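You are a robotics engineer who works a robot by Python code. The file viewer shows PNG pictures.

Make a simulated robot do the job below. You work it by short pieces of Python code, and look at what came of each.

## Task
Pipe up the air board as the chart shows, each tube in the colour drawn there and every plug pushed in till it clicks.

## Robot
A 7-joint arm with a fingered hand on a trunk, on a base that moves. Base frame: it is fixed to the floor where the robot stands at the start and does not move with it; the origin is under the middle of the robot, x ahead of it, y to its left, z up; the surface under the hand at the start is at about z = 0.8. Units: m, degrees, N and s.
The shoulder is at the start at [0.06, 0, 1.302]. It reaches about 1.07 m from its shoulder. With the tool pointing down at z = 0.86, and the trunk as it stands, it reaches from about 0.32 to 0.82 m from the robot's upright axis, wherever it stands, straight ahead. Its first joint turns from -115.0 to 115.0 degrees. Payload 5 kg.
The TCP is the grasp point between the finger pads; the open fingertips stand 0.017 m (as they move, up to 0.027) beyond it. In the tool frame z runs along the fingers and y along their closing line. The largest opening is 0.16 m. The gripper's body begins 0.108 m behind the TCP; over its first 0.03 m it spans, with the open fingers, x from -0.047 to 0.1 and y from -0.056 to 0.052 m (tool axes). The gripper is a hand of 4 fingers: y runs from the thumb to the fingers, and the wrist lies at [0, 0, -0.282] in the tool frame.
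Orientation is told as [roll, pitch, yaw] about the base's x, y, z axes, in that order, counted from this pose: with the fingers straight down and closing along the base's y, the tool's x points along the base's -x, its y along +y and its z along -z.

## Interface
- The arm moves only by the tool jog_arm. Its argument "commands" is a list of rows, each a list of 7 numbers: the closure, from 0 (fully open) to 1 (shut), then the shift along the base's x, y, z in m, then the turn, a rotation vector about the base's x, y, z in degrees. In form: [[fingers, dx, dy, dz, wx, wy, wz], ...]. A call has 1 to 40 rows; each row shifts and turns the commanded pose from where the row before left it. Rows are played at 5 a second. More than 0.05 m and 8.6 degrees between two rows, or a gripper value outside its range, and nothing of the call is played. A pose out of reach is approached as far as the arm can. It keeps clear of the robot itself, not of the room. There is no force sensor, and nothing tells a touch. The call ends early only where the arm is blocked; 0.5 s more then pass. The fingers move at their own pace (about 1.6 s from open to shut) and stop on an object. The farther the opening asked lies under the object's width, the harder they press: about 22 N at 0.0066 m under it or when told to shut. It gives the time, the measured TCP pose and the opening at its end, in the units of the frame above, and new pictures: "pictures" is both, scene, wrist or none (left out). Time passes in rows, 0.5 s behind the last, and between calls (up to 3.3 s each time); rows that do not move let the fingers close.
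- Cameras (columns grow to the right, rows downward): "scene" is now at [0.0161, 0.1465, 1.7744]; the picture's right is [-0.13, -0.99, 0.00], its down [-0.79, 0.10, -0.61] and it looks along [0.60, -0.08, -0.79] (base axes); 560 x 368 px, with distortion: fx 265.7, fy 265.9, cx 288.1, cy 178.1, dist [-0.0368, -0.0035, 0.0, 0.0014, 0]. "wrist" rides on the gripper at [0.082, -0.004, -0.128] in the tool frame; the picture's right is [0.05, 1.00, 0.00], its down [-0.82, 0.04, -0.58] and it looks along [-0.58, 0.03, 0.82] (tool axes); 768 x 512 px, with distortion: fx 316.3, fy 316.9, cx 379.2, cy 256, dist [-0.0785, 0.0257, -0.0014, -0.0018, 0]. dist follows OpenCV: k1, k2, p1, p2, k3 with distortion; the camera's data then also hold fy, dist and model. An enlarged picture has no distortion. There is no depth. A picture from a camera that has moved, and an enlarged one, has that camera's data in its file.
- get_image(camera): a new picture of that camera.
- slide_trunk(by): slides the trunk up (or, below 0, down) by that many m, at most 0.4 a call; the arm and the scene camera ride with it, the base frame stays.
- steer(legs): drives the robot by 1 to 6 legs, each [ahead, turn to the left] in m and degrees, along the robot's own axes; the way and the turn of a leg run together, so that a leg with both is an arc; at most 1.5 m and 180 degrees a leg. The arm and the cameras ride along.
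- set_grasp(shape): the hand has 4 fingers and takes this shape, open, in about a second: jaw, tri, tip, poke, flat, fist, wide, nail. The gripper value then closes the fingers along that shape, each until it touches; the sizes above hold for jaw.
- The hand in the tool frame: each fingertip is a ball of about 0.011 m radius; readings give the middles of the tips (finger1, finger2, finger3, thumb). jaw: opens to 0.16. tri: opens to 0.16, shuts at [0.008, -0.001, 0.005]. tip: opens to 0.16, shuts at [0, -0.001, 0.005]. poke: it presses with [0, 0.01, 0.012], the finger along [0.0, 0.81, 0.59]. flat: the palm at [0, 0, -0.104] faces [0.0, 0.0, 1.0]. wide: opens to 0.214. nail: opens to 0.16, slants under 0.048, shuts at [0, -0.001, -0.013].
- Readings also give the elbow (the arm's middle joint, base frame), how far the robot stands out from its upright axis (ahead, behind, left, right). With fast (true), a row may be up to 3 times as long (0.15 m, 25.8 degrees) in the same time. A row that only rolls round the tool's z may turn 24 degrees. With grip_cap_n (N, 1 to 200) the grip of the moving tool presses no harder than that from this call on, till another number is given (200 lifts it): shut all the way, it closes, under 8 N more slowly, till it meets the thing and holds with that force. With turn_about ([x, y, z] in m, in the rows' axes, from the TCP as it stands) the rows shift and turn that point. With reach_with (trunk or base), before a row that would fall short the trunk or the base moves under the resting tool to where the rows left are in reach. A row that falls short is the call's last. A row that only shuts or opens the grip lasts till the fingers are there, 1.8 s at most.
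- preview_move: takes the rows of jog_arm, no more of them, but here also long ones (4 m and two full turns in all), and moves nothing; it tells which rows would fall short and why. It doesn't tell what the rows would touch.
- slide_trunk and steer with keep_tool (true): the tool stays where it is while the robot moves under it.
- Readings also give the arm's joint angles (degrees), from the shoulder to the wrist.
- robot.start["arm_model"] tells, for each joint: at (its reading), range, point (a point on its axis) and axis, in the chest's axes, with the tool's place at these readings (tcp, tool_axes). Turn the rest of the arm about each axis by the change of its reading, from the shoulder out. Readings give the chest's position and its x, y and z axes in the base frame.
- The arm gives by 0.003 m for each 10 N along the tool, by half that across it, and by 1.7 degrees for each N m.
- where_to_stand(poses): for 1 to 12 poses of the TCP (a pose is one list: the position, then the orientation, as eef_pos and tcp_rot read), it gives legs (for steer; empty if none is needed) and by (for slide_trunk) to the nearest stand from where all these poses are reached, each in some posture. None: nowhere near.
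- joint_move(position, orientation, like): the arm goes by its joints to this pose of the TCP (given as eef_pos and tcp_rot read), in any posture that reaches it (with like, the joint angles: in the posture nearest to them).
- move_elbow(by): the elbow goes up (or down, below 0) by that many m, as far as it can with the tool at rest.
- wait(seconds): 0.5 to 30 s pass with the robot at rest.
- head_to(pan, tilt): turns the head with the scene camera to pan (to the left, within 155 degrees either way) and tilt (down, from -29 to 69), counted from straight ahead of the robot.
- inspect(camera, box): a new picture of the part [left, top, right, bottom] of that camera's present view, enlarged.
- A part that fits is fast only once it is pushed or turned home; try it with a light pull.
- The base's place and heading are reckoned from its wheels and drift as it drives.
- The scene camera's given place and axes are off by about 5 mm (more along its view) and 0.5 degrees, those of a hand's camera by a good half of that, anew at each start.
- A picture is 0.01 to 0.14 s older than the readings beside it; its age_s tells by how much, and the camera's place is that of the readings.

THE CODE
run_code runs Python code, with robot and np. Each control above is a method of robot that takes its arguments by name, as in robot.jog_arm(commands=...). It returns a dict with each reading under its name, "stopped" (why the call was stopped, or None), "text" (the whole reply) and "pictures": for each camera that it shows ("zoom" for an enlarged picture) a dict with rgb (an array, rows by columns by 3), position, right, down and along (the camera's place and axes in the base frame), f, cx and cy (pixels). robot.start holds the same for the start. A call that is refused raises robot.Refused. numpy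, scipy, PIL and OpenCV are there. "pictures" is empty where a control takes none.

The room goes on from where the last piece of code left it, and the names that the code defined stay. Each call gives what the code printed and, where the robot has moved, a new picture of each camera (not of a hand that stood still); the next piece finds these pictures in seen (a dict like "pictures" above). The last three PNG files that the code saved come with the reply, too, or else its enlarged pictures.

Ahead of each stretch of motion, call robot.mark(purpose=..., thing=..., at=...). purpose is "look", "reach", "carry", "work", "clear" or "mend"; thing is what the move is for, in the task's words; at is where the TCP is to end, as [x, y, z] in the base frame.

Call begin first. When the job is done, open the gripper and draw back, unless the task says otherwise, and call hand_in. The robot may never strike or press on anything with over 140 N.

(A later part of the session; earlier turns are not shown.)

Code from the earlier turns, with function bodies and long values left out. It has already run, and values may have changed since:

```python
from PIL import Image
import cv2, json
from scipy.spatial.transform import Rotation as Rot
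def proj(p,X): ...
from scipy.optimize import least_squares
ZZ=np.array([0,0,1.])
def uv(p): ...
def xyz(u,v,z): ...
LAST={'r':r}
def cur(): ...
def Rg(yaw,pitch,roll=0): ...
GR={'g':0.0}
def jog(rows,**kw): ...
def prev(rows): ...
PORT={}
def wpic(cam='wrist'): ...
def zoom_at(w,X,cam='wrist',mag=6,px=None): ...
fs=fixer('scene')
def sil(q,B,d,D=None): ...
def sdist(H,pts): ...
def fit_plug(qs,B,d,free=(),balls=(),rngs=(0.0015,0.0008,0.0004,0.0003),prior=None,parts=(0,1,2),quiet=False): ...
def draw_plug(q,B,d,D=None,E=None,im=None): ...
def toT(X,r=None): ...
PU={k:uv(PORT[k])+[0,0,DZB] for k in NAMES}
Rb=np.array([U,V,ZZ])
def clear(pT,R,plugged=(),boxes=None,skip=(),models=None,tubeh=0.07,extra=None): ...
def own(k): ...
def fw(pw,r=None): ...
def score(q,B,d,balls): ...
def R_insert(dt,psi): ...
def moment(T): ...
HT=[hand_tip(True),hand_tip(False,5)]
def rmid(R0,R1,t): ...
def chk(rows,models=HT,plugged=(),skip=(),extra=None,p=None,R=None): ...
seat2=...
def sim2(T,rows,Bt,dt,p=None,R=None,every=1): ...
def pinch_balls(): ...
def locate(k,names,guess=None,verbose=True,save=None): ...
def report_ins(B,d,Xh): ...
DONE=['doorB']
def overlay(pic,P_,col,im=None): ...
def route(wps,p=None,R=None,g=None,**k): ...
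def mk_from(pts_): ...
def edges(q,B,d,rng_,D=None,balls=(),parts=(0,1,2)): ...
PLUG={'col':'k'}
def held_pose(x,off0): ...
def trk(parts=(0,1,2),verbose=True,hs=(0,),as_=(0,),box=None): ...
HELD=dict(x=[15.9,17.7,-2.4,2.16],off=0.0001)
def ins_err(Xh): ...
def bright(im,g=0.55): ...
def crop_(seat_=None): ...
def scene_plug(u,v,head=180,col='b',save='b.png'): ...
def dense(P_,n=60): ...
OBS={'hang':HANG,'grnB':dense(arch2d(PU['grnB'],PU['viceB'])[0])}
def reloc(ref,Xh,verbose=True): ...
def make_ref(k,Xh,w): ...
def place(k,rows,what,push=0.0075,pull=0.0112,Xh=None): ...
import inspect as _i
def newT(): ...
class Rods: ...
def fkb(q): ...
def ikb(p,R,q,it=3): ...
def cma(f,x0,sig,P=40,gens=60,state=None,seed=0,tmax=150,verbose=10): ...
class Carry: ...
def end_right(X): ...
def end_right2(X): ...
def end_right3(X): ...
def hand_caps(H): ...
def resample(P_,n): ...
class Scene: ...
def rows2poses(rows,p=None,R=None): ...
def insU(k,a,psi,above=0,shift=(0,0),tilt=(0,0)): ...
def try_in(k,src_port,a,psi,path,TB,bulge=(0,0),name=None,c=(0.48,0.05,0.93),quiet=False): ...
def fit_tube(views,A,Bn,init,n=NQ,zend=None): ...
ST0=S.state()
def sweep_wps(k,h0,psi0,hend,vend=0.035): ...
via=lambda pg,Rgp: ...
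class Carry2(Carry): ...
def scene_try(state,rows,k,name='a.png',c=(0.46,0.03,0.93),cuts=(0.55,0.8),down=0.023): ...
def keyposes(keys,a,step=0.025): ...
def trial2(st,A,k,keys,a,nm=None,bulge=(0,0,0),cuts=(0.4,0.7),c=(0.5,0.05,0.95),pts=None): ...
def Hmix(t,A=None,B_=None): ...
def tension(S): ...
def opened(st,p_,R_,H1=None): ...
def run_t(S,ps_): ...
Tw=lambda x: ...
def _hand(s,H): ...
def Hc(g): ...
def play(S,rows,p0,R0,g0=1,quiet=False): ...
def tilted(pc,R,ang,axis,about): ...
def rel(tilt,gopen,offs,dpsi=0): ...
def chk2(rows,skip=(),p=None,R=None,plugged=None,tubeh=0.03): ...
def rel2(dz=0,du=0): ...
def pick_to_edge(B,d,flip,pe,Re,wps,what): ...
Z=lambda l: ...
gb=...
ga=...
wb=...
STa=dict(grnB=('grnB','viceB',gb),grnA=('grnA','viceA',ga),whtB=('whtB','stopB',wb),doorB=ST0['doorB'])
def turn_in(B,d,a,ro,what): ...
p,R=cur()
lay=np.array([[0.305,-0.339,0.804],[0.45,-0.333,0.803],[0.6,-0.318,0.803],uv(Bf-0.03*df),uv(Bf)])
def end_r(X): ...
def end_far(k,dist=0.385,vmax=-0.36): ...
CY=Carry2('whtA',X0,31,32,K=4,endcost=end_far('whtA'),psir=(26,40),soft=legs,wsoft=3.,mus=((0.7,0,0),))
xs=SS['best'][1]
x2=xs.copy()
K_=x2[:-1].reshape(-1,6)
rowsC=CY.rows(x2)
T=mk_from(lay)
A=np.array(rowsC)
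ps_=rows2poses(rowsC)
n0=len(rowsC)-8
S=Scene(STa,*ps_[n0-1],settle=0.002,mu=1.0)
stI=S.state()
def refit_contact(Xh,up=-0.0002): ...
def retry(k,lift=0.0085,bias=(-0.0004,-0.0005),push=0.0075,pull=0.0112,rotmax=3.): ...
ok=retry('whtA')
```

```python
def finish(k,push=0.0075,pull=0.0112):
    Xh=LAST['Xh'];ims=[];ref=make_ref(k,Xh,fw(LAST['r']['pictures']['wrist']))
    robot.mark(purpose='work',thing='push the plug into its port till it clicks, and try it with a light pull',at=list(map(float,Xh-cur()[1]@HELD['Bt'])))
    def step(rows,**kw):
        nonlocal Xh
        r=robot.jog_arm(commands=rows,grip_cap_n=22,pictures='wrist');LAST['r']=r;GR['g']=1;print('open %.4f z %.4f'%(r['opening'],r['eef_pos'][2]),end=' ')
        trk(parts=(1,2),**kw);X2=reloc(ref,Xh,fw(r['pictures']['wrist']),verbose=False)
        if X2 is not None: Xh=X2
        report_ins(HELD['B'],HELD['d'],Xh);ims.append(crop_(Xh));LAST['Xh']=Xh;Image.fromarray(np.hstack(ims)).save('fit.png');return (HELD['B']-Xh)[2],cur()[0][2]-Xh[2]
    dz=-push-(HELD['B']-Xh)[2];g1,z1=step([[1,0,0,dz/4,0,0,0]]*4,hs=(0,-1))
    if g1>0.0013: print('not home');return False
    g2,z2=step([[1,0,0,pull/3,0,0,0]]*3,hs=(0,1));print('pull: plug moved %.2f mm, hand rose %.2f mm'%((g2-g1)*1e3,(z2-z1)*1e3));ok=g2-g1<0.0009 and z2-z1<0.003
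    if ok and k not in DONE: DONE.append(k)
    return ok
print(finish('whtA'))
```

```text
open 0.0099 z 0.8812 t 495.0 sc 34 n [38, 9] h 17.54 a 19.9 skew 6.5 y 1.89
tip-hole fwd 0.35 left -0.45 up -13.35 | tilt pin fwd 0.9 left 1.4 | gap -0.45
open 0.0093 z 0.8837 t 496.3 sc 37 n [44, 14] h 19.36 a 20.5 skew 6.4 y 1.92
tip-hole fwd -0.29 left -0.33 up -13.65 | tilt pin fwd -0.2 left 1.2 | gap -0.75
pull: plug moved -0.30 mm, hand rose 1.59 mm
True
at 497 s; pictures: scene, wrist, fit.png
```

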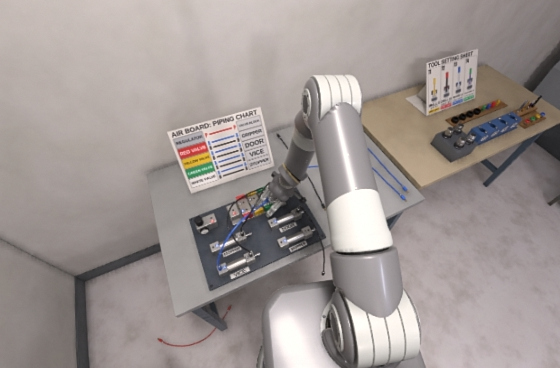

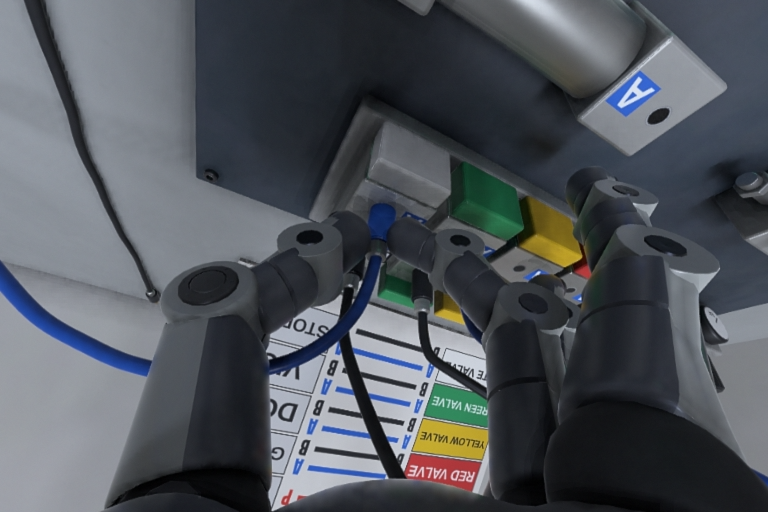

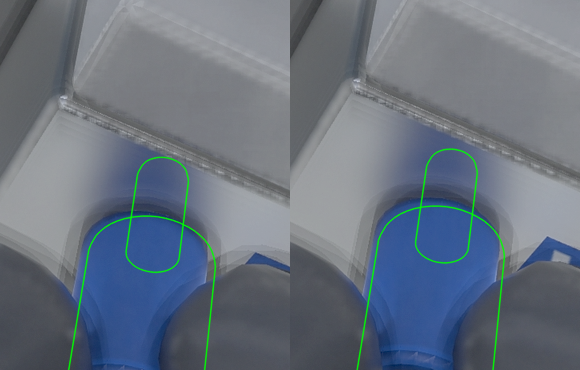

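```python
def plug_in(k,rows,what,**kw):
    ok=place(k,rows,what,**kw)
    if not ok and LAST['r']['opening']>0.004 and 'pictures' in LAST['r'] and 'wrist' in LAST['r']['pictures']:
        e=ins_err(LAST['Xh'])
        if -0.0025<e[2]<0.0025 and np.hypot(*e[:2])>0.0012 and LAST.get('why')=='did not enter':
            Image.open('fit.png').save('c.png');ok=retry(k) and finish(k)
    return ok
s_=_i.getsource(place).replace("print(why);LAST['Xh']=Xh","print(why);LAST['Xh']=Xh;LAST['why']=why"); exec(s_,globals())
p,R=cur();w=fw(wpic());wt=T.pts();wt=np.vstack([PU['whtA']+[0,0,0.03],wt[1:]-np.outer(np.linspace(1,0,len(wt)-1)**2,[0,0,0.023])])
pe_,Re_=rows2poses(rowsC+[[1,0,0,-0.023,0,0,0]],CY.p,CY.R)[-1]
S=Scene(dict(stI,whtA=('whtA',None,wt)),pe_,Re_,settle=0.1,mu=1.0);S.go(uv(p),Rb@R,0.3);S.rest(0.3);stR=S.state()
im=bright(w['rgb'],0.7).copy()
for k,c in(('grnB',(0,255,0)),('grnA',(255,255,0)),('whtB',(255,0,0)),('whtA',(255,0,255))): im=overlay(w,dense(S.pts(k)),c,im=im)
Image.fromarray(im).save('b.png');im0=S.draw(c=(0.52,-0.03,0.95))
wps=[(p+xyz(-0.018,-0.010,0.012),R,0.82),(p+xyz(-0.036,-0.04,0.035),rmid(R,Rg(50,0),0.2),0.8),(xyz(0.51,-0.185,0.99),Rg(55,0),0.6)]
rows=[[0.84,0,0,-0.004,0,0,0]]+route(wps,g=0.84,step=0.025);prev(rows);chk2(rows[1:],skip=own('whtA'));chk(rows[1:],extra=OBS['hang'],skip=own('whtA'))
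play(S,[[0.84,0,0,0,0,0,0]]+rows[1:],p,R);S.rest(1);Image.fromarray(np.vstack([im0,S.draw(c=(0.52,-0.1,0.95))])).save('a.png')
```

```text
9 rows: every row is in reach
fingertips at the last pose, as now bent (base frame): [[0.449, 0.011, 0.983], [0.532, -0.01, 0.982], [0.484, 0.06, 0.983], [0.557, -0.028, 0.984]]
 rigid 9 21 37 49 55 68 86 96 ('f2', 'plug whtA')
6 18 34 45 41 35 44 54 ('f1', 'doorA')
 tension 0.2 0.2 0.3 0.3 0.4 0.4 1.2 0.2 0.2
at 497 s; pictures: scene, wrist, b.png, a.png
```

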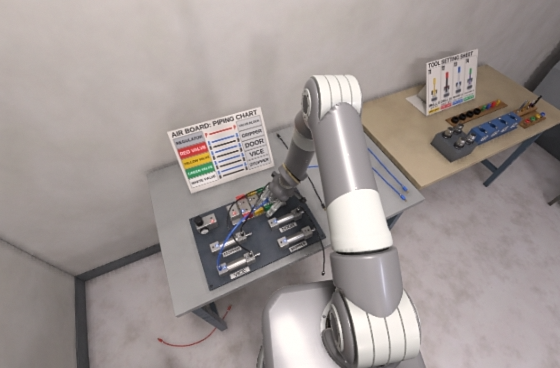

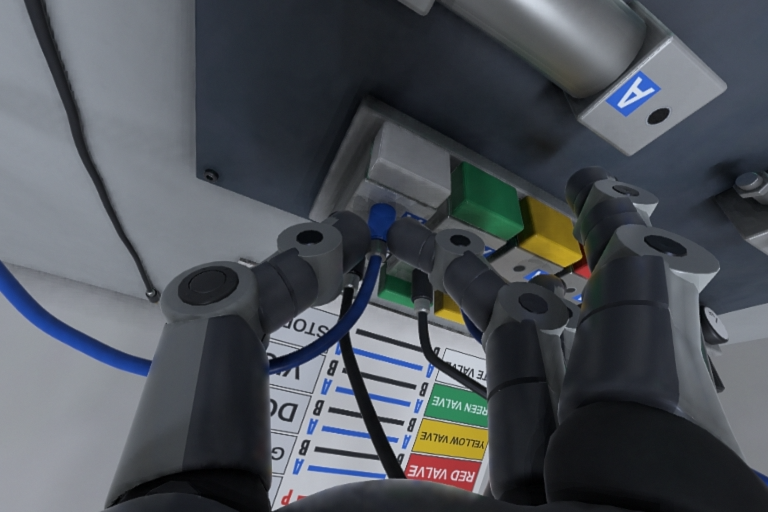

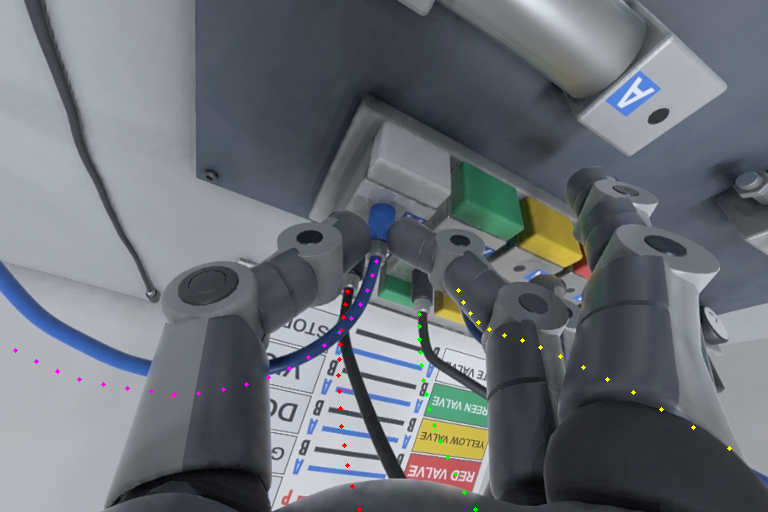

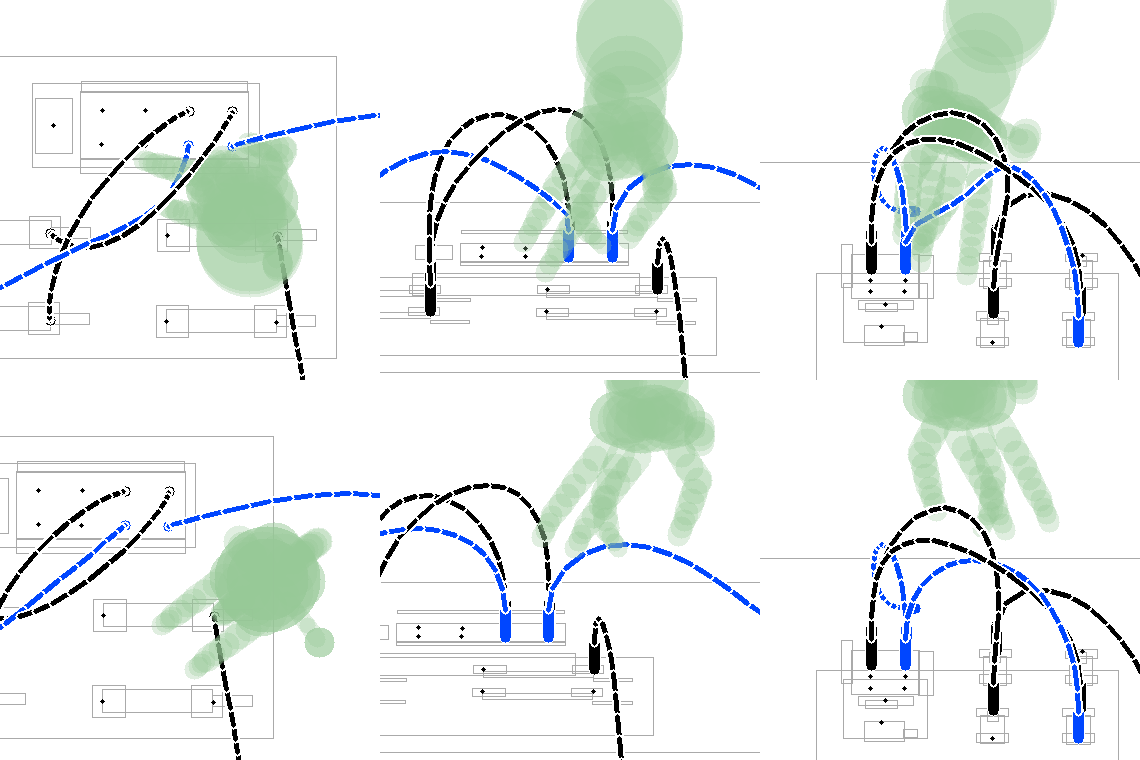

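```python
robot.mark(purpose='clear',thing='let go of the blue plug in WHITE VALVE A, toward the tube\'s free end',at=list(map(float,wps[-1][0])))
r=jog(rows,grip_cap_n=12)
w=fw(wpic())
ws=fs(wpic('scene'));qs=fs(robot.inspect(camera='scene',box=[190,125,400,263])['pictures']['zoom']);Image.fromarray(cv2.resize(bright(qs['rgb'],0.9),None,fx=1.7,fy=1.7,interpolation=cv2.INTER_CUBIC)).save('a.png')
```

```text
t 498.8 stop None uvz [ 0.5211 -0.1702  0.981 ] rot [-4.7, 0.4, 55.1] open 0.0619 q [14.9, 50.8, 19.6, 102.0, -45.9, 34.9, -124.0] chest [-0.0732, 0.0061, 1.3608]
at 500 s; pictures: scene, wrist, a.png
```

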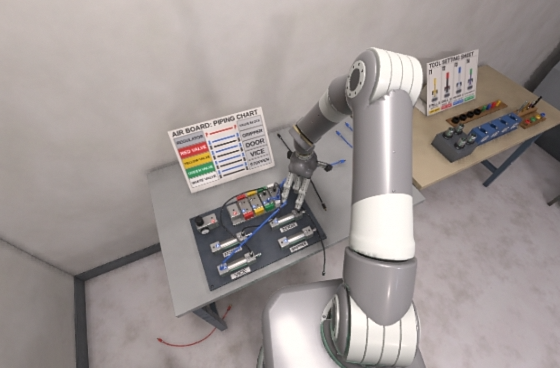

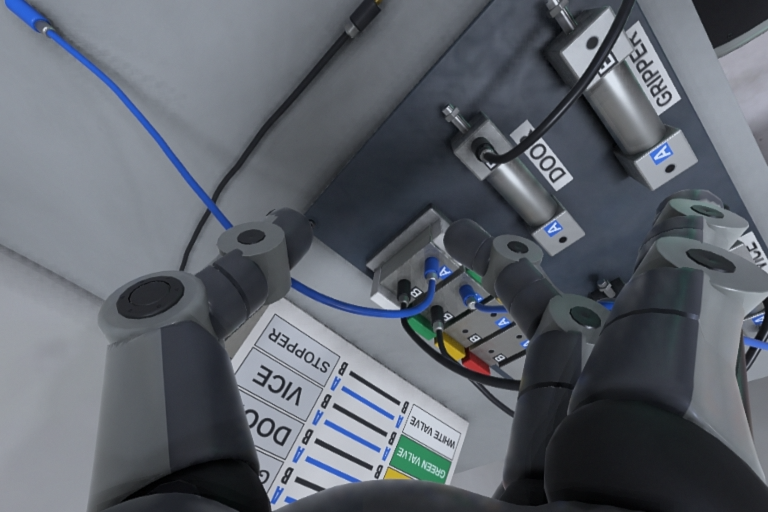

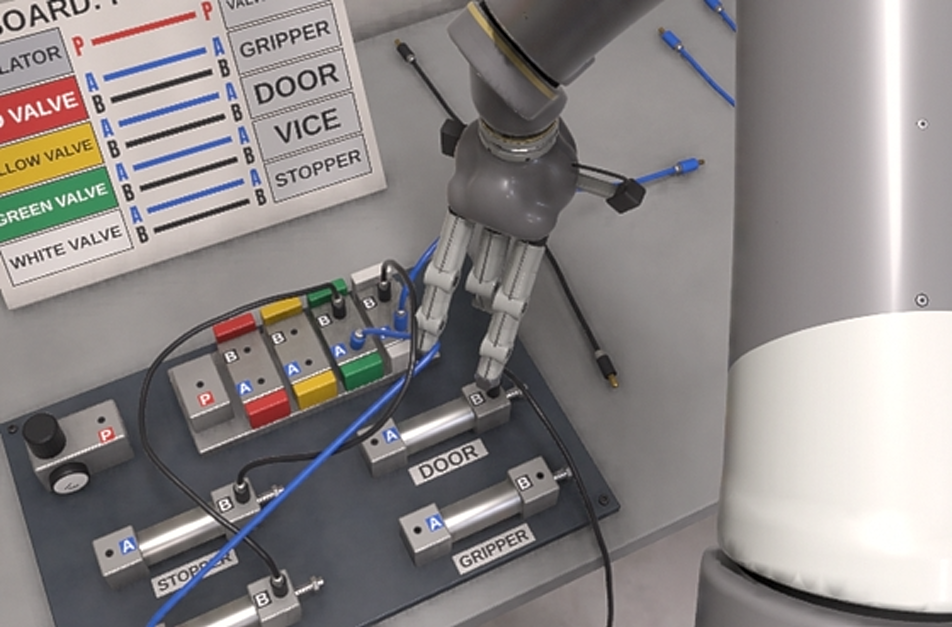

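```python
robot.mark(purpose='mend',thing='slacken the green A tube that caught on a finger',at=list(map(float,xyz(0.518,-0.115,0.99))))
pc=wps[-1][0];Rc_=wps[-1][1]
rows=route([(xyz(0.518,-0.115,0.99),Rc_,0.6)],p=pc,R=Rc_,g=0.6,step=0.025)
r=jog(rows,grip_cap_n=12)
ws=fs(wpic('scene'));qs=fs(robot.inspect(camera='scene',box=[225,160,335,232])['pictures']['zoom']);Image.fromarray(cv2.resize(bright(qs['rgb'],0.9),None,fx=1.7,fy=1.7,interpolation=cv2.INTER_CUBIC)).save('a.png')
```

```text
t 501.4 stop None uvz [ 0.5187 -0.1145  0.9882] rot [-0.3, 0.0, 55.0] open 0.0623 q [13.3, 51.1, 23.8, 101.8, -44.5, 39.7, -123.7] chest [-0.0758, 0.0014, 1.3618]
at 502 s; pictures: scene, wrist, a.png
```

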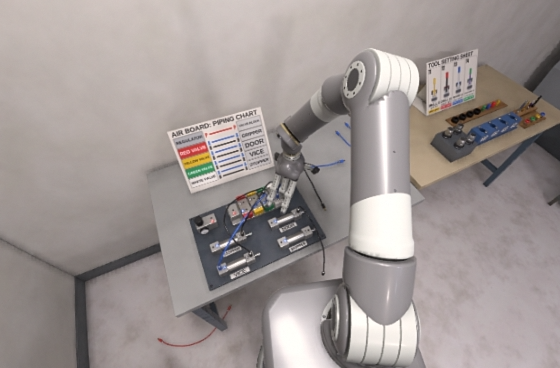

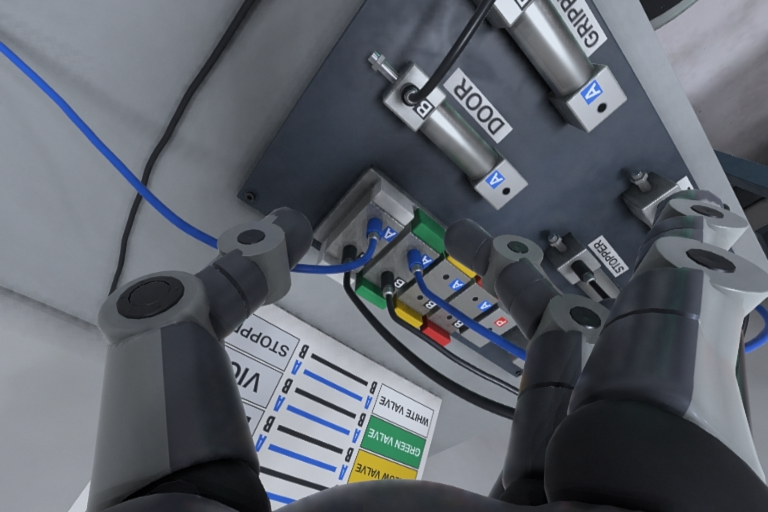

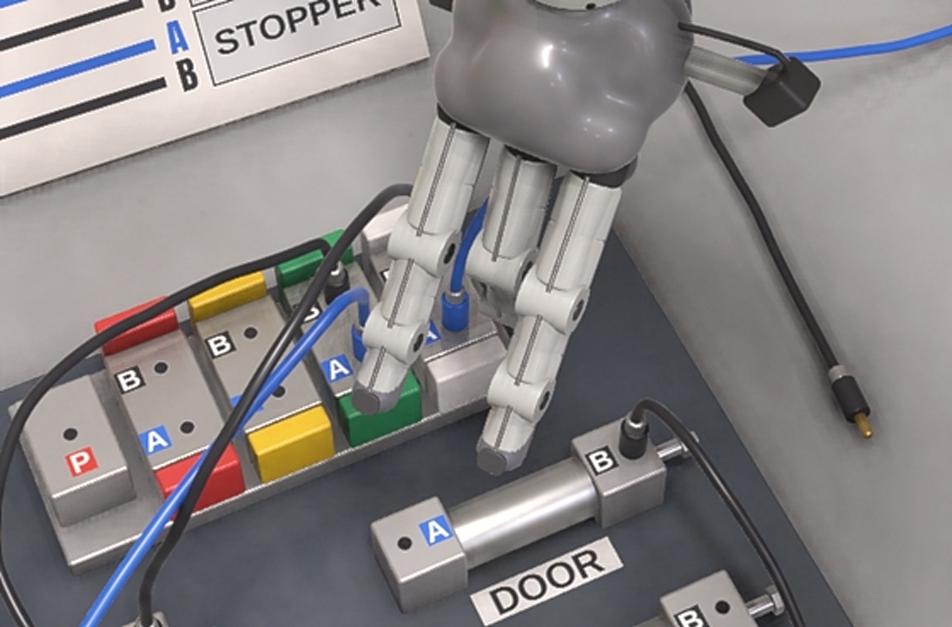

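```python
w=fw(wpic());ws=fs(wpic('scene'));ims=[]
for k in('grnA','whtA'):
    q=fw(zoom_at(w,PORT[k]+[0,0,0.008],mag=6));PLUG['col']='b'
    B,d,D_,E_=fit_plug([q],PORT[k],-ZZ,parts=(1,2),rngs=(0.002,0.001,0.0005,0.0003),quiet=True);B0=B
    print(k,(uv(B)-PU[k]).round(4)*1e3,uv(d));c=proj(q,PORT[k]+[0,0,0.01]);im=draw_plug(q,PORT[k],-ZZ,im=bright(q['rgb'],0.7));ims.append(cv2.resize(cv2.getRectSubPix(im,(260,300),(float(c[0]),float(c[1]))),None,fx=1.5,fy=1.5))
for k in('viceA',):
    q=fs(zoom_at(ws,PORT[k],cam='scene',mag=6));c=proj(q,PORT[k]+[0,0,0.01]);im=draw_plug(q,PORT[k],-ZZ,im=bright(q['rgb'],0.8));ims.append(cv2.resize(cv2.getRectSubPix(im,(130,150),(float(c[0]),float(c[1]))),None,fx=3,fy=3))
Image.fromarray(np.hstack(ims)).save('b.png')
qs=fs(robot.inspect(camera='scene',box=[185,140,365,258])['pictures']['zoom']);qs_arch=qs;Image.fromarray(cv2.resize(bright(qs['rgb'],0.9),None,fx=1.7,fy=1.7,interpolation=cv2.INTER_CUBIC)).save('a.png')
```

```text
grnA [1.8 1.4 1.8] [ 0.031  -0.0238 -0.9992]
whtA [ 1.9  0.3 -1.7] [-0.0104  0.0321 -0.9994]
at 502 s; pictures: b.png, a.png
```

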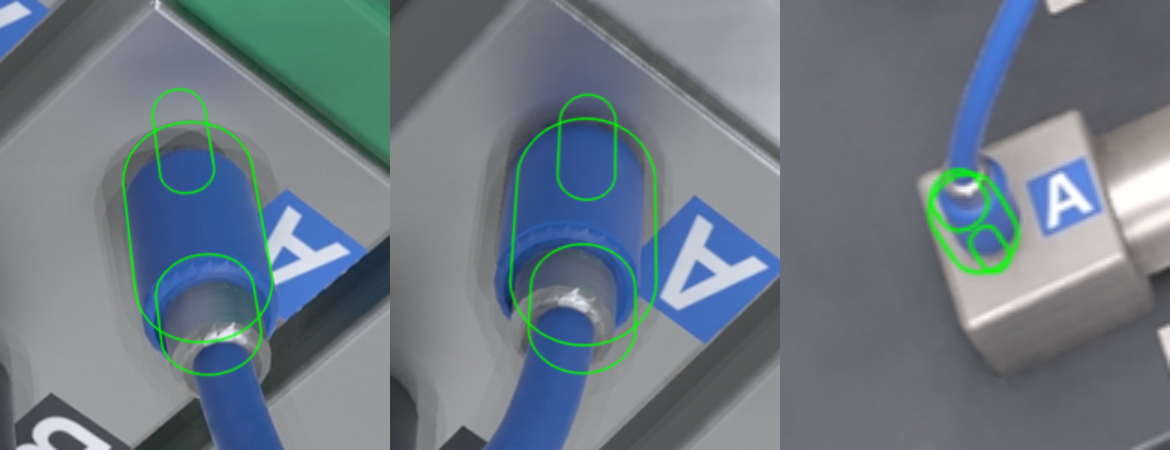

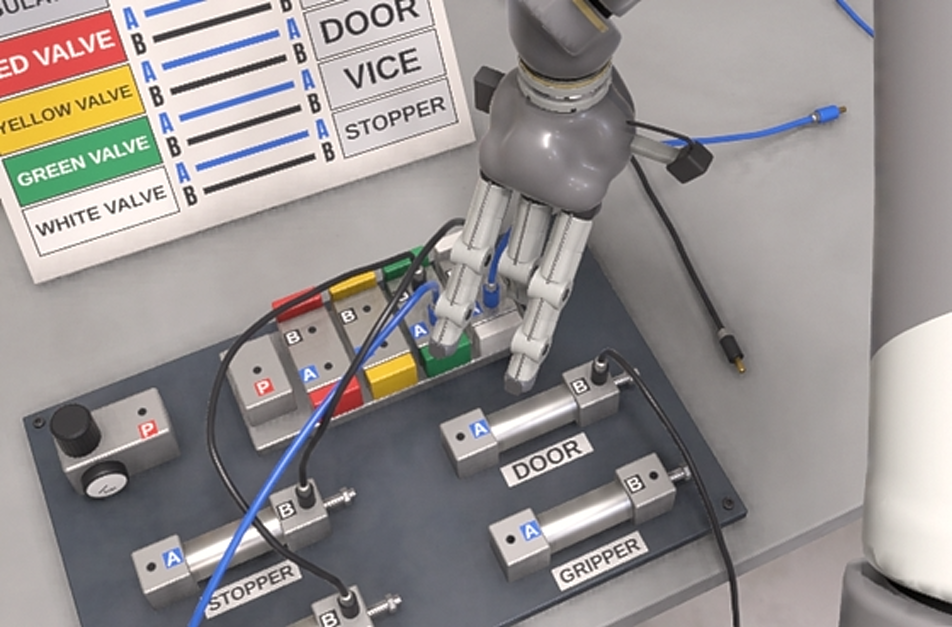

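```python
def seat_height(k,w,sh,col,lat=0.0004,show=True):
    PLUG['col']=col;X=PORT[k]+sh;q=fw(zoom_at(w,X+[0,0,0.01],mag=6));best=None
    for h0 in(0,0.002,0.004,0.006):
        x=np.array([0,0,h0*1e3,0,0.]);W=lambda x:(X+x[:3]*1e-3,Rot.from_rotvec([x[3],x[4],0],degrees=True).apply(-ZZ))
        for rg in(0.001,0.0005,0.0003):
            E_=edges(q,*W(x),rg,None,(),(1,2))
            def f(y):
                Hs=sil(q,*W(y));r_=np.concatenate([sdist(Hs[j],p_) for j,p_ in E_ if len(p_)]);return np.r_[np.sign(r_)*np.sqrt(np.log1p(r_**2)),y[:2]/(lat*1e3)*5,y[3:]/1.0*3]
            x=least_squares(f,x+1e-3).x
        s=score(q,*W(x),())
        if best is None or s>best[0]: best=(s,x)
    s,x=best;print(k,'score %.0f'%s,'dx dy dz tilt',x.round(2));c=proj(q,X+[0,0,0.01]);im=draw_plug(q,*W(x),im=bright(q['rgb'],0.65));return cv2.resize(cv2.getRectSubPix(im,(260,300),(float(c[0]),float(c[1]))),None,fx=1.5,fy=1.5)
LAST['w']=w
X=locate('yelA',['redA','yelB','redB','P','doorA','gripA']);sh=X-PORT['yelA'];LAST.pop('w')
Image.fromarray(np.hstack([seat_height(k,w,sh,c) for k,c in(('grnA','b'),('whtA','b'),('grnB','k'))])).save('b.png')
q=fw(zoom_at(w,PORT['grnA']+[0,0,0.0],mag=6));Image.fromarray(bright(q['rgb'],0.6)).save('a.png')
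```

```text
seen [('yelA', np.float64(3.42)), ('redA', np.float64(3.37)), ('yelB', np.float64(3.42)), ('redB', np.float64(3.36)), ('doorA', np.float64(3.51)), ('gripA', np.float64(3.52))] shift [ 1.49  0.76 -0.85] rot [-0.15  0.11 -0.15] sd [0.06 0.22 0.26] chi 25.6
grnA score 50 dx dy dz tilt [-0.5   0.24  4.06 -0.54 -2.1 ]
whtA score 64 dx dy dz tilt [ 0.11 -0.06 -0.78  1.19  1.17]
grnB score 34 dx dy dz tilt [-0.13  0.11  0.41 -0.77 -0.89]
at 502 s; pictures: b.png, a.png
```

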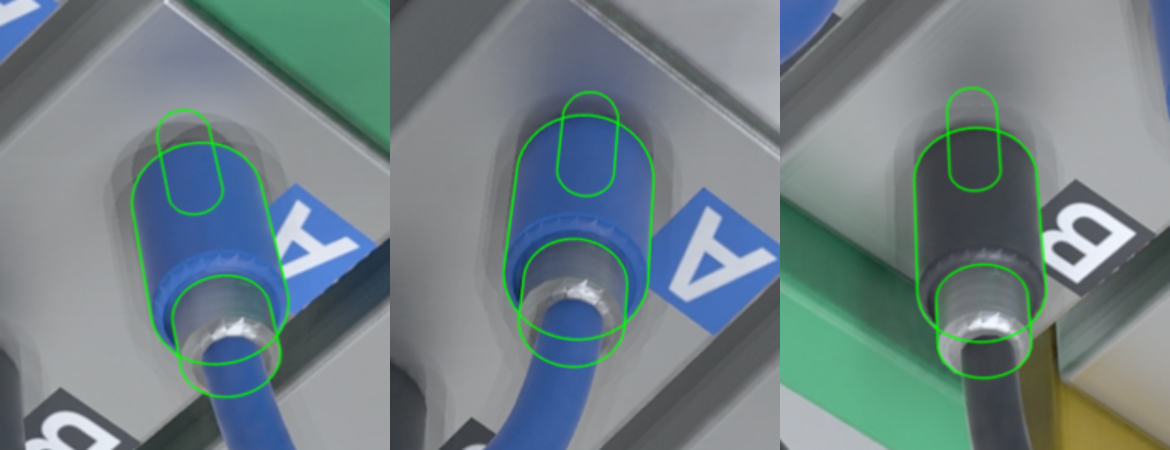

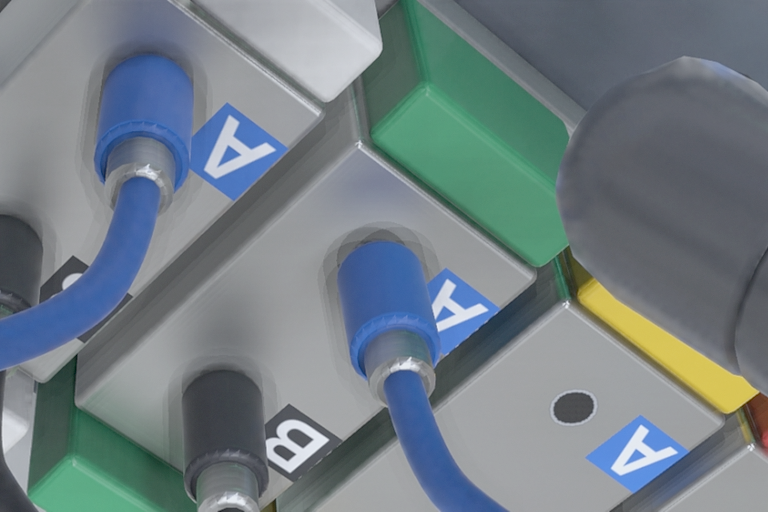

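```python
DONE.remove('grnA');SH_=sh.copy()
gb=fit_tube([(qs_arch,Z([(412,258),(380,262),(330,280),(280,305),(238,345),(214,400),(213,455),(235,505),(275,545),(320,575)]))],'grnB','viceB',gb)
ga=fit_tube([(qs_arch,Z([(428,288),(405,303),(370,345),(325,405),(285,465),(245,530),(215,585),(197,625)])),(w,[(424,287),(450,310),(490,335),(520,355),(757,342)])],'grnA','viceA',ga)
wb=fit_tube([(qs_arch,Z([(455,222),(432,243),(400,295),(365,355),(335,405),(312,445),(303,475)])),(w,[(350,285),(370,320),(410,358),(460,392),(510,414)])],'whtB','stopB',wb)
Bf,df=scene_plug(0.65,-0.47,head=-90,col='b')
wa=fit_tube([(qs_arch,Z([(493,275),(500,245),(670,142),(720,138),(770,131),(805,121)])),(w,[(372,248),(350,267),(310,268),(215,243),(160,208),(100,145),(50,90),(5,48)])],'whtA',None,wt,zend=0.81);print(wa[::2].round(3))
STa=dict(grnB=('grnB','viceB',gb),grnA=('grnA','viceA',ga),whtB=('whtB','stopB',wb),doorB=ST0['doorB'],whtA=('whtA',None,wa))
for k,v in (('grnB',gb),('grnA',ga),('whtB',wb)): OBS[k]=dense(v)
p,R=cur();Bp=PORT['grnA']+SH_+[0,0,0.004];ims=[]
def seat_pose(Bp,a,psi,h=0.0175):
    Bt_,dt_=held_pose([h*1e3,a,0,0.5],0.0001);R_=R_insert(dt_,psi);return Bp-R_@Bt_,R_
for a,psi in((22,28),(22,42)):
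    pg,Rgp=seat_pose(Bp,a,psi);hx=xyz(np.cos(np.radians(psi)),np.sin(np.radians(psi)),0)
    rowsI=route([(pg-0.05*hx+xyz(0,-0.035,0.04),rmid(R,Rgp,0.7),0.8),(pg-0.026*hx+[0,0,0.008],Rgp,0.84),(pg,Rgp,0.86)],step=0.022)
    rowsO=route([(pg-0.026*hx+[0,0,0.006],Rgp,0.86),(pg-0.055*hx+xyz(0,-0.035,0.02),Rgp,0.8),(xyz(0.50,-0.14,0.975),rmid(Rgp,R,0.6),0.7),(xyz(0.54,-0.23,0.99),R,0.6)],p=pg,R=Rgp,g=0.86,step=0.022)
    print(a,psi);chk2(rowsI+[[1,0,0,-0.006,0,0,0]],skip=own('grnA'));chk2(rowsO,p=pg,R=Rgp,skip=own('grnA'))
    S=Scene(STa,uv(p),Rb@R,H=Hc(0.6),settle=0.01,mu=1.0);play(S,rowsI+[[1,0,0,0,0,0,0]],p,R,0.6);S.rest(0.3);ims.append(S.draw(c=(0.52,0,0.95),res=0.0009));play(S,[[0.86,0,0,0,0,0,0]]+rowsO,pg,Rgp)
Image.fromarray(np.vstack(ims)).save('a.png')
```

```text
fit cost 7.8
fit cost 5.9
fit cost 4.6
B [ 0.6573 -0.4847  0.8073] yaw 102.2
fit cost 6.4
[[ 0.569 -0.076  0.891]
 [ 0.576 -0.095  0.937]
 [ 0.59  -0.14   0.956]
 [ 0.607 -0.187  0.948]
 [ 0.623 -0.229  0.924]
 [ 0.637 -0.268  0.894]
 [ 0.647 -0.308  0.865]
 [ 0.653 -0.351  0.838]
 [ 0.655 -0.399  0.819]
 [ 0.657 -0.449  0.81 ]]
22 28
 rigid 92 78 59 40 22 6 1 0 0 0 ('thumb', 'plug whtA')
 rigid 0 1 9 27 46 53 61 73 80 86 94 103 114 113 ('thumb', 'plug whtA')
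 tension 0.2 0.2 0.2 0.2 0.2 0.2 0.2 0.2 0.2 0.2
 tension 0.2 0.2 0.2 0.2 0.2 0.2 0.2 0.2 0.2 0.2 0.2 0.2 0.2 0.2 0.2
22 42
 rigid 92 76 57 37 17 -2 -6 2 8 6 ('thumb', 'plug whtA')
 rigid 2 -6 1 21 42 47 57 71 81 87 94 103 114 113 ('thumb', 'plug whtA')
 tension 0.2 0.2 0.2 0.2 0.2 0.2 0.2 0.2 0.2 0.2
 tension 0.2 0.2 0.2 0.2 0.2 0.2 0.2 0.2 0.2 0.2 0.2 0.2 0.2 0.2 0.2
at 502 s; pictures: b.png, a.png
```

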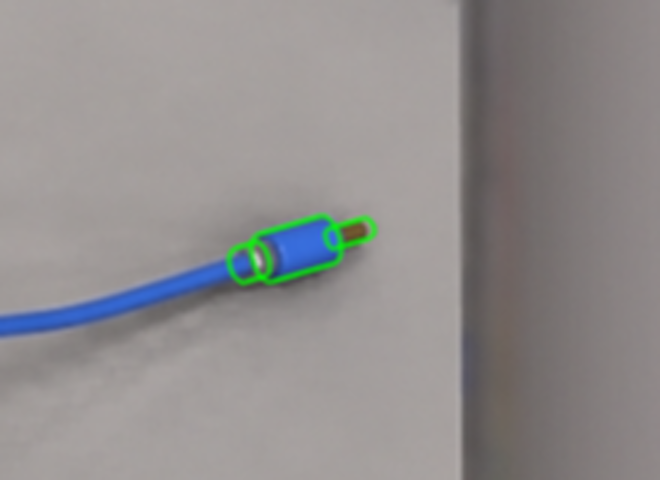

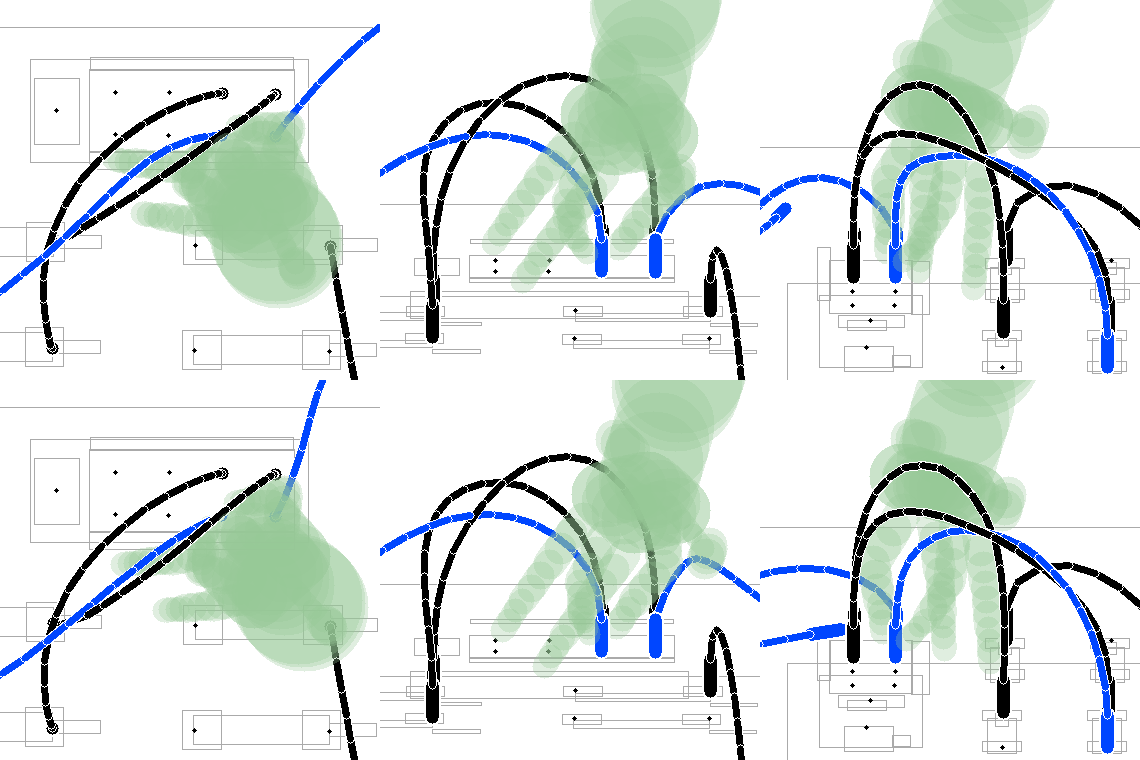

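```python
for psi in range(-30,61,10):
    s=''
    for a in(16,22,28,35):
        pg,Rgp=seat_pose(Bp,a,psi);hx=xyz(np.cos(np.radians(psi)),np.sin(np.radians(psi)),0)
        c=min([clear(uv(pg-t*hx+[0,0,t*0.4]),Rgp,DONE,skip=own('grnA'),models=[HT[1]],tubeh=0.03) for t in(0,0.007,0.014,0.021,0.028)]+[clear(uv(pg)-[0,0,0.006],Rgp,DONE,skip=own('grnA'),models=[HT[0]],tubeh=0.03)])
        s+=' | %5.1f %-5s %-9s'%(c[0]*1e3,c[1],c[2])
    print('%4d'%psi,s)
```

```text
-30  |  -2.7 f1    valves    |  -6.0 f1    valves    |  -9.0 f1    valves    | -12.4 f1    valves   
 -20  |  -2.7 f1    valves    |  -6.0 f1    valves    |  -9.0 f1    valves    | -12.4 f1    valves   
 -10  |  -2.7 f1    valves    |  -6.0 f1    valves    |  -9.0 f1    valves    | -12.4 f1    valves   
   0  |  -1.7 f1    fcap      |  -5.0 f1    fcap      |  -8.0 f1    fcap      | -11.4 f1    fcap     
  10  |   1.5 thumb plug whtA |   0.9 thumb plug whtA |   0.3 thumb plug whtA |  -0.1 thumb plug whtA
  20  |   0.6 thumb plug whtA |  -1.2 thumb plug whtA |  -3.1 thumb plug whtA |  -3.5 thumb plug whtA
  30  |   0.0 thumb plug whtA |  -0.3 thumb plug whtA |  -2.3 thumb plug whtA |  -3.5 thumb plug whtA
  40  |  -2.4 thumb plug whtA |  -2.6 thumb plug whtA |  -3.3 thumb plug whtA |  -4.2 thumb plug whtA
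  50  |  -5.1 thumb plug whtA |  -5.2 thumb plug whtA |  -5.3 thumb plug whtA |  -5.4 thumb plug whtA
  60  |  -3.8 thumb plug whtA |  -3.9 thumb plug whtA |  -3.9 thumb plug whtA |  -4.0 thumb plug whtA
at 502 s; pictures: none, as the robot has not moved
```

```python
def seat_pose(Bp,a,psi,sk=0,h=0.0175):
    Bt_,dt_=held_pose([h*1e3,a,sk,0.5],0.0001);R_=R_insert(dt_,psi);return Bp-R_@Bt_,R_
o=[]
for psi in range(4,36,3):
    for a in(14,18,22,26):
        for sk in(0,4,8,12):
            pg,Rgp=seat_pose(Bp,a,psi,sk);hx=xyz(np.cos(np.radians(psi)),np.sin(np.radians(psi)),0)
            c=min([clear(uv(pg-t*hx+[0,0,t*0.4]),Rgp,DONE,skip=own('grnA'),models=[HT[1]],tubeh=0.03) for t in(0,0.007,0.014,0.021,0.028)]+[clear(uv(pg)-[0,0,0.006],Rgp,DONE,skip=own('grnA'),models=[HT[0]],tubeh=0.03)])
            o.append((round(c[0]*1e3,1),psi,a,sk,c[1],c[2]))
for x in sorted(o,reverse=True)[:14]: print(x)
```

```text
(np.float64(4.3), 13, 26, 8, 'thumb', 'plug whtA')
(np.float64(4.0), 13, 14, 4, 'thumb', 'plug whtA')
(np.float64(3.8), 10, 14, 4, 'thumb', 'plug whtA')
(np.float64(3.7), 16, 26, 8, 'thumb', 'plug whtA')
(np.float64(3.4), 13, 18, 4, 'thumb', 'plug whtA')
(np.float64(3.4), 10, 18, 4, 'thumb', 'plug whtA')
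(np.float64(3.3), 16, 14, 4, 'thumb', 'plug whtA')
(np.float64(3.1), 19, 26, 8, 'thumb', 'plug whtA')
(np.float64(3.0), 19, 22, 8, 'f3', 'valves')
(np.float64(3.0), 16, 22, 8, 'f3', 'valves')
(np.float64(3.0), 16, 18, 4, 'thumb', 'plug whtA')
(np.float64(3.0), 13, 22, 8, 'f3', 'valves')
(np.float64(3.0), 10, 22, 8, 'f3', 'valves')
(np.float64(2.9), 10, 22, 4, 'thumb', 'plug whtA')
at 502 s; pictures: none, as the robot has not moved
```

```python
a,psi,sk=23,14,6
pg,Rgp=seat_pose(Bp,a,psi,sk);hx=xyz(np.cos(np.radians(psi)),np.sin(np.radians(psi)),0)
rowsI=route([(pg-0.065*hx+xyz(0,-0.035,0.04),rmid(R,Rgp,0.75),0.8),(pg-0.04*hx+xyz(0,-0.006,0.016),Rgp,0.85),(pg-0.02*hx+[0,0,0.007],Rgp,0.86)],step=0.022)
rowsI2=route([(pg,Rgp,0.865)],p=pg-0.02*hx+[0,0,0.007],R=Rgp,g=0.86,step=0.01)
rowsO=route([(pg-0.026*hx+[0,0,0.006],Rgp,0.86),(pg-0.062*hx+xyz(0,-0.025,0.014),Rgp,0.84),(xyz(0.49,-0.13,0.96),rmid(Rgp,R,0.4),0.7),(xyz(0.54,-0.23,0.99),R,0.6)],p=pg,R=Rgp,g=0.86,step=0.022)
chk2(rowsI+rowsI2+[[1,0,0,-0.006,0,0,0]],skip=own('grnA'));chk2(rowsO,p=pg,R=Rgp,skip=own('grnA'));chk(rowsI,extra=OBS['hang'],skip=own('grnA'));chk(rowsO,extra=OBS['hang'],p=pg,R=Rgp,skip=own('grnA'))
def in_tool(S,nm,lim=0.13):
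    p_=S.d.body('hand').xpos;R_=S.d.body('hand').xmat.reshape(3,3);X=(S.pts(nm)-p_)@R_;print(nm,(X[np.linalg.norm(X-[0,0.03,-0.06],axis=1)<lim]*1e3).round().astype(int).tolist())
S=Scene(STa,uv(p),Rb@R,H=Hc(0.6),settle=0.01,mu=1.0);play(S,rowsI+rowsI2+[[1,0,0,0,0,0,0]],p,R,0.6);S.rest(0.3);ims=[S.draw(c=(0.52,0,0.95),res=0.0009)]
for nm in('grnA','whtB','grnB'): in_tool(S,nm,0.09)
play(S,[[0.86,0,0,0,0,0,0]]+rowsO[:7],pg,Rgp);ims.append(S.draw(c=(0.52,0,0.95),res=0.0009));Image.fromarray(np.vstack(ims)).save('a.png');prev(rowsI+rowsI2);
```

```text
rigid 92 78 62 51 38 24 13 9 7 5 4 4 5 ('thumb', 'plug whtA')
 rigid 6 12 23 36 37 40 53 60 66 73 81 91 102 113 113 ('thumb', 'plug whtA')
73 60 50 44 31 31 24 19 ('f3', 'valves')
15 20 25 16 21 34 37 40 41 49 42 42 49 61 68 ('f3', 'valves')
 tension 0.2 0.2 0.2 0.2 0.2 0.2 0.2 0.2 0.2 0.2 0.2 0.2 0.2
grnA [[-4, -1, -4], [-16, 0, -27], [-29, 8, -48], [-40, 21, -66], [-47, 39, -83], [-48, 59, -98], [-44, 80, -112]]
whtB []
grnB [[-48, -11, -12], [-59, -7, -35], [-70, 2, -56], [-78, 16, -76], [-83, 35, -93]]
 tension 0.2 0.2 0.2 0.2 0.2 0.2 0.2 0.2
12 rows: every row is in reach
fingertips at the last pose, as now bent (base frame): [[0.454, 0.235, 0.874], [0.53, 0.184, 0.874], [0.501, 0.266, 0.897], [0.574, 0.111, 0.885]]
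at 502 s; pictures: scene, wrist, a.png
```

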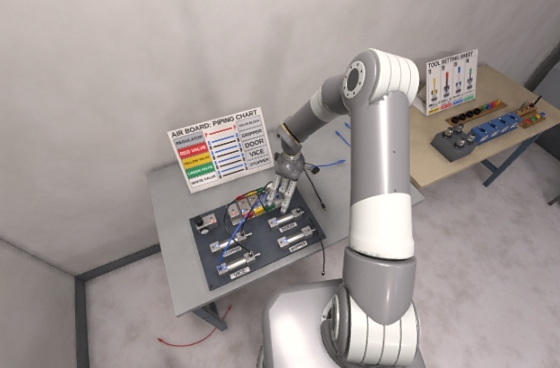

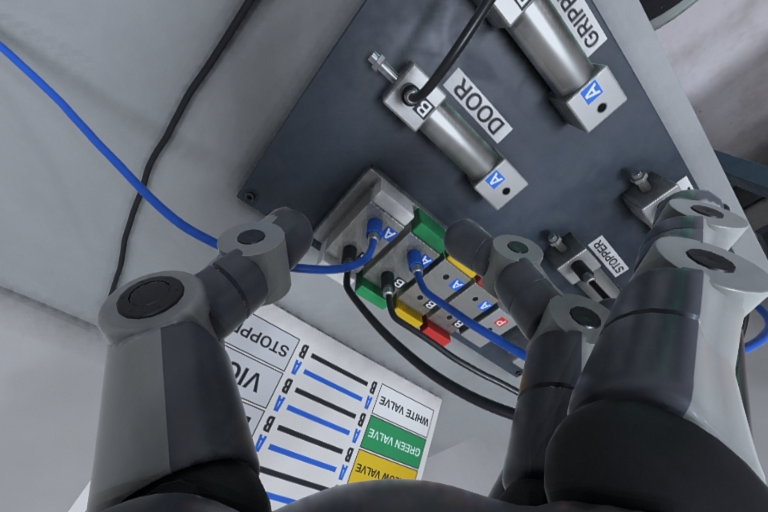

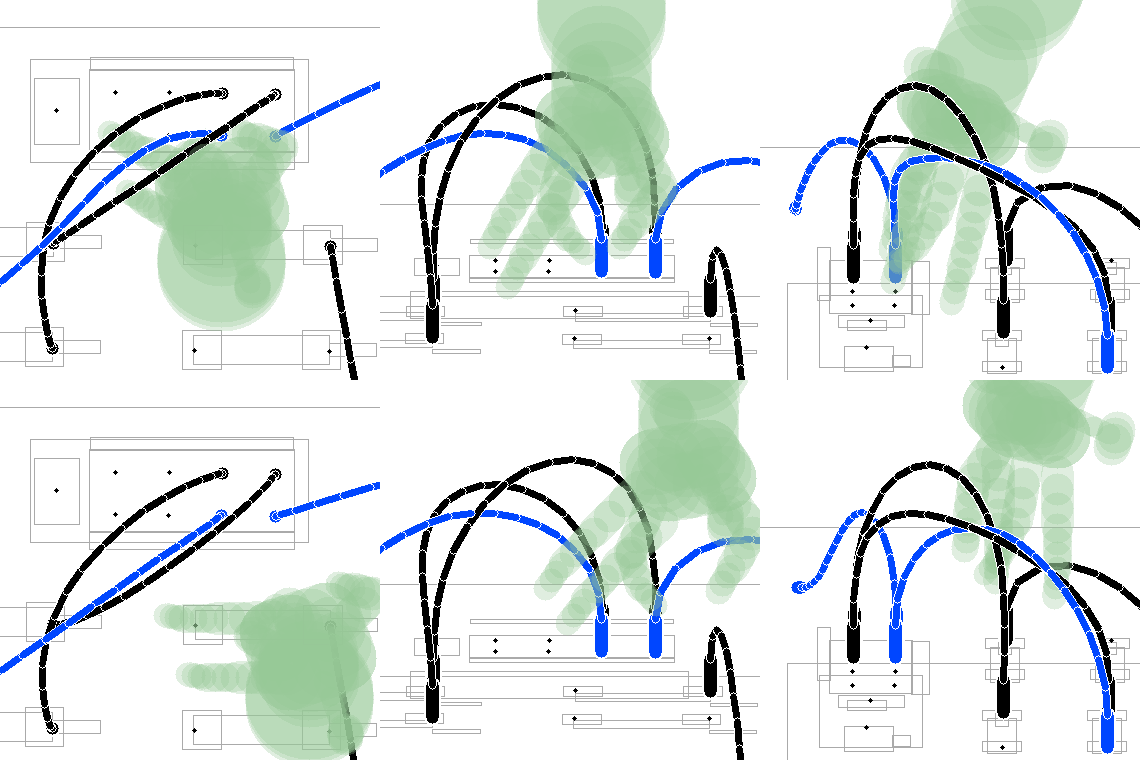

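```python
robot.mark(purpose='mend',thing='grip the blue plug in GREEN VALVE A again, to press it home',at=list(map(float,pg)))
r=jog(rowsI,grip_cap_n=12);PLUG['col']='b'
def standing(Bp,a_box=None):
    """place of a plug that stands in a port, from the wrist camera"""
    w=fw(wpic());q=fw(zoom_at(w,Bp+[0,0,0.012],mag=5));best=None;balls=pinch_balls();o=q['position'];los=(Bp-o)/np.linalg.norm(Bp-o)
    for sx in(-0.002,0,0.002):
      for sy in(-0.002,0,0.002):
        try: B_,d_,D_,E_=fit_plug([q],Bp+sx*q['right']+sy*q['down'],-ZZ,balls=balls,parts=(1,2),rngs=(0.0015,0.001,0.0005,0.0003),quiet=True);s=score(q,B_,d_,balls)
        except Exception: continue
        if best is None or s>best[0]: best=(s,B_,d_,E_)
    s,B_,d_,E_=best;print('score %.0f'%s,'B',uv(B_),'change',(uv(B_-Bp)*1e3).round(1),'d',uv(d_));seat2(toT(B_),cur()[1].T@d_);Image.fromarray(draw_plug(q,B_,d_,None,E_[0],im=bright(q['rgb'],0.65))).save('fit.png');return B_,d_,s
B,d,s=standing(Bp)
X=locate('yelA',['redA','yelB','redB','P','doorA'],guess=PORT['yelA']+SH_)
```

```text
t 503.8 stop None uvz [ 0.5482 -0.0325  0.8923] rot [-6.4, -23.1, 34.8] open 0.023 q [-18.3, 58.5, -6.0, 112.6, -18.5, -18.7, -78.8] chest [-0.0758, 0.0014, 1.3617]
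score 83 B [ 0.5697 -0.0274  0.8653] change [-1.3  0.6  1.2] d [ 0.0137 -0.0221 -0.9997]
a 22.8 skew 4.5 h 23.4 offset [-16.7   1.6   6.9]
seen [('redA', np.float64(3.54)), ('doorA', np.float64(3.56))] shift [0.21 0.45 0.24] rot [-0.07  0.06 -0.01] sd [0.25 0.45 0.53] chi 0.8
at 504 s; pictures: scene, wrist, fit.png
```

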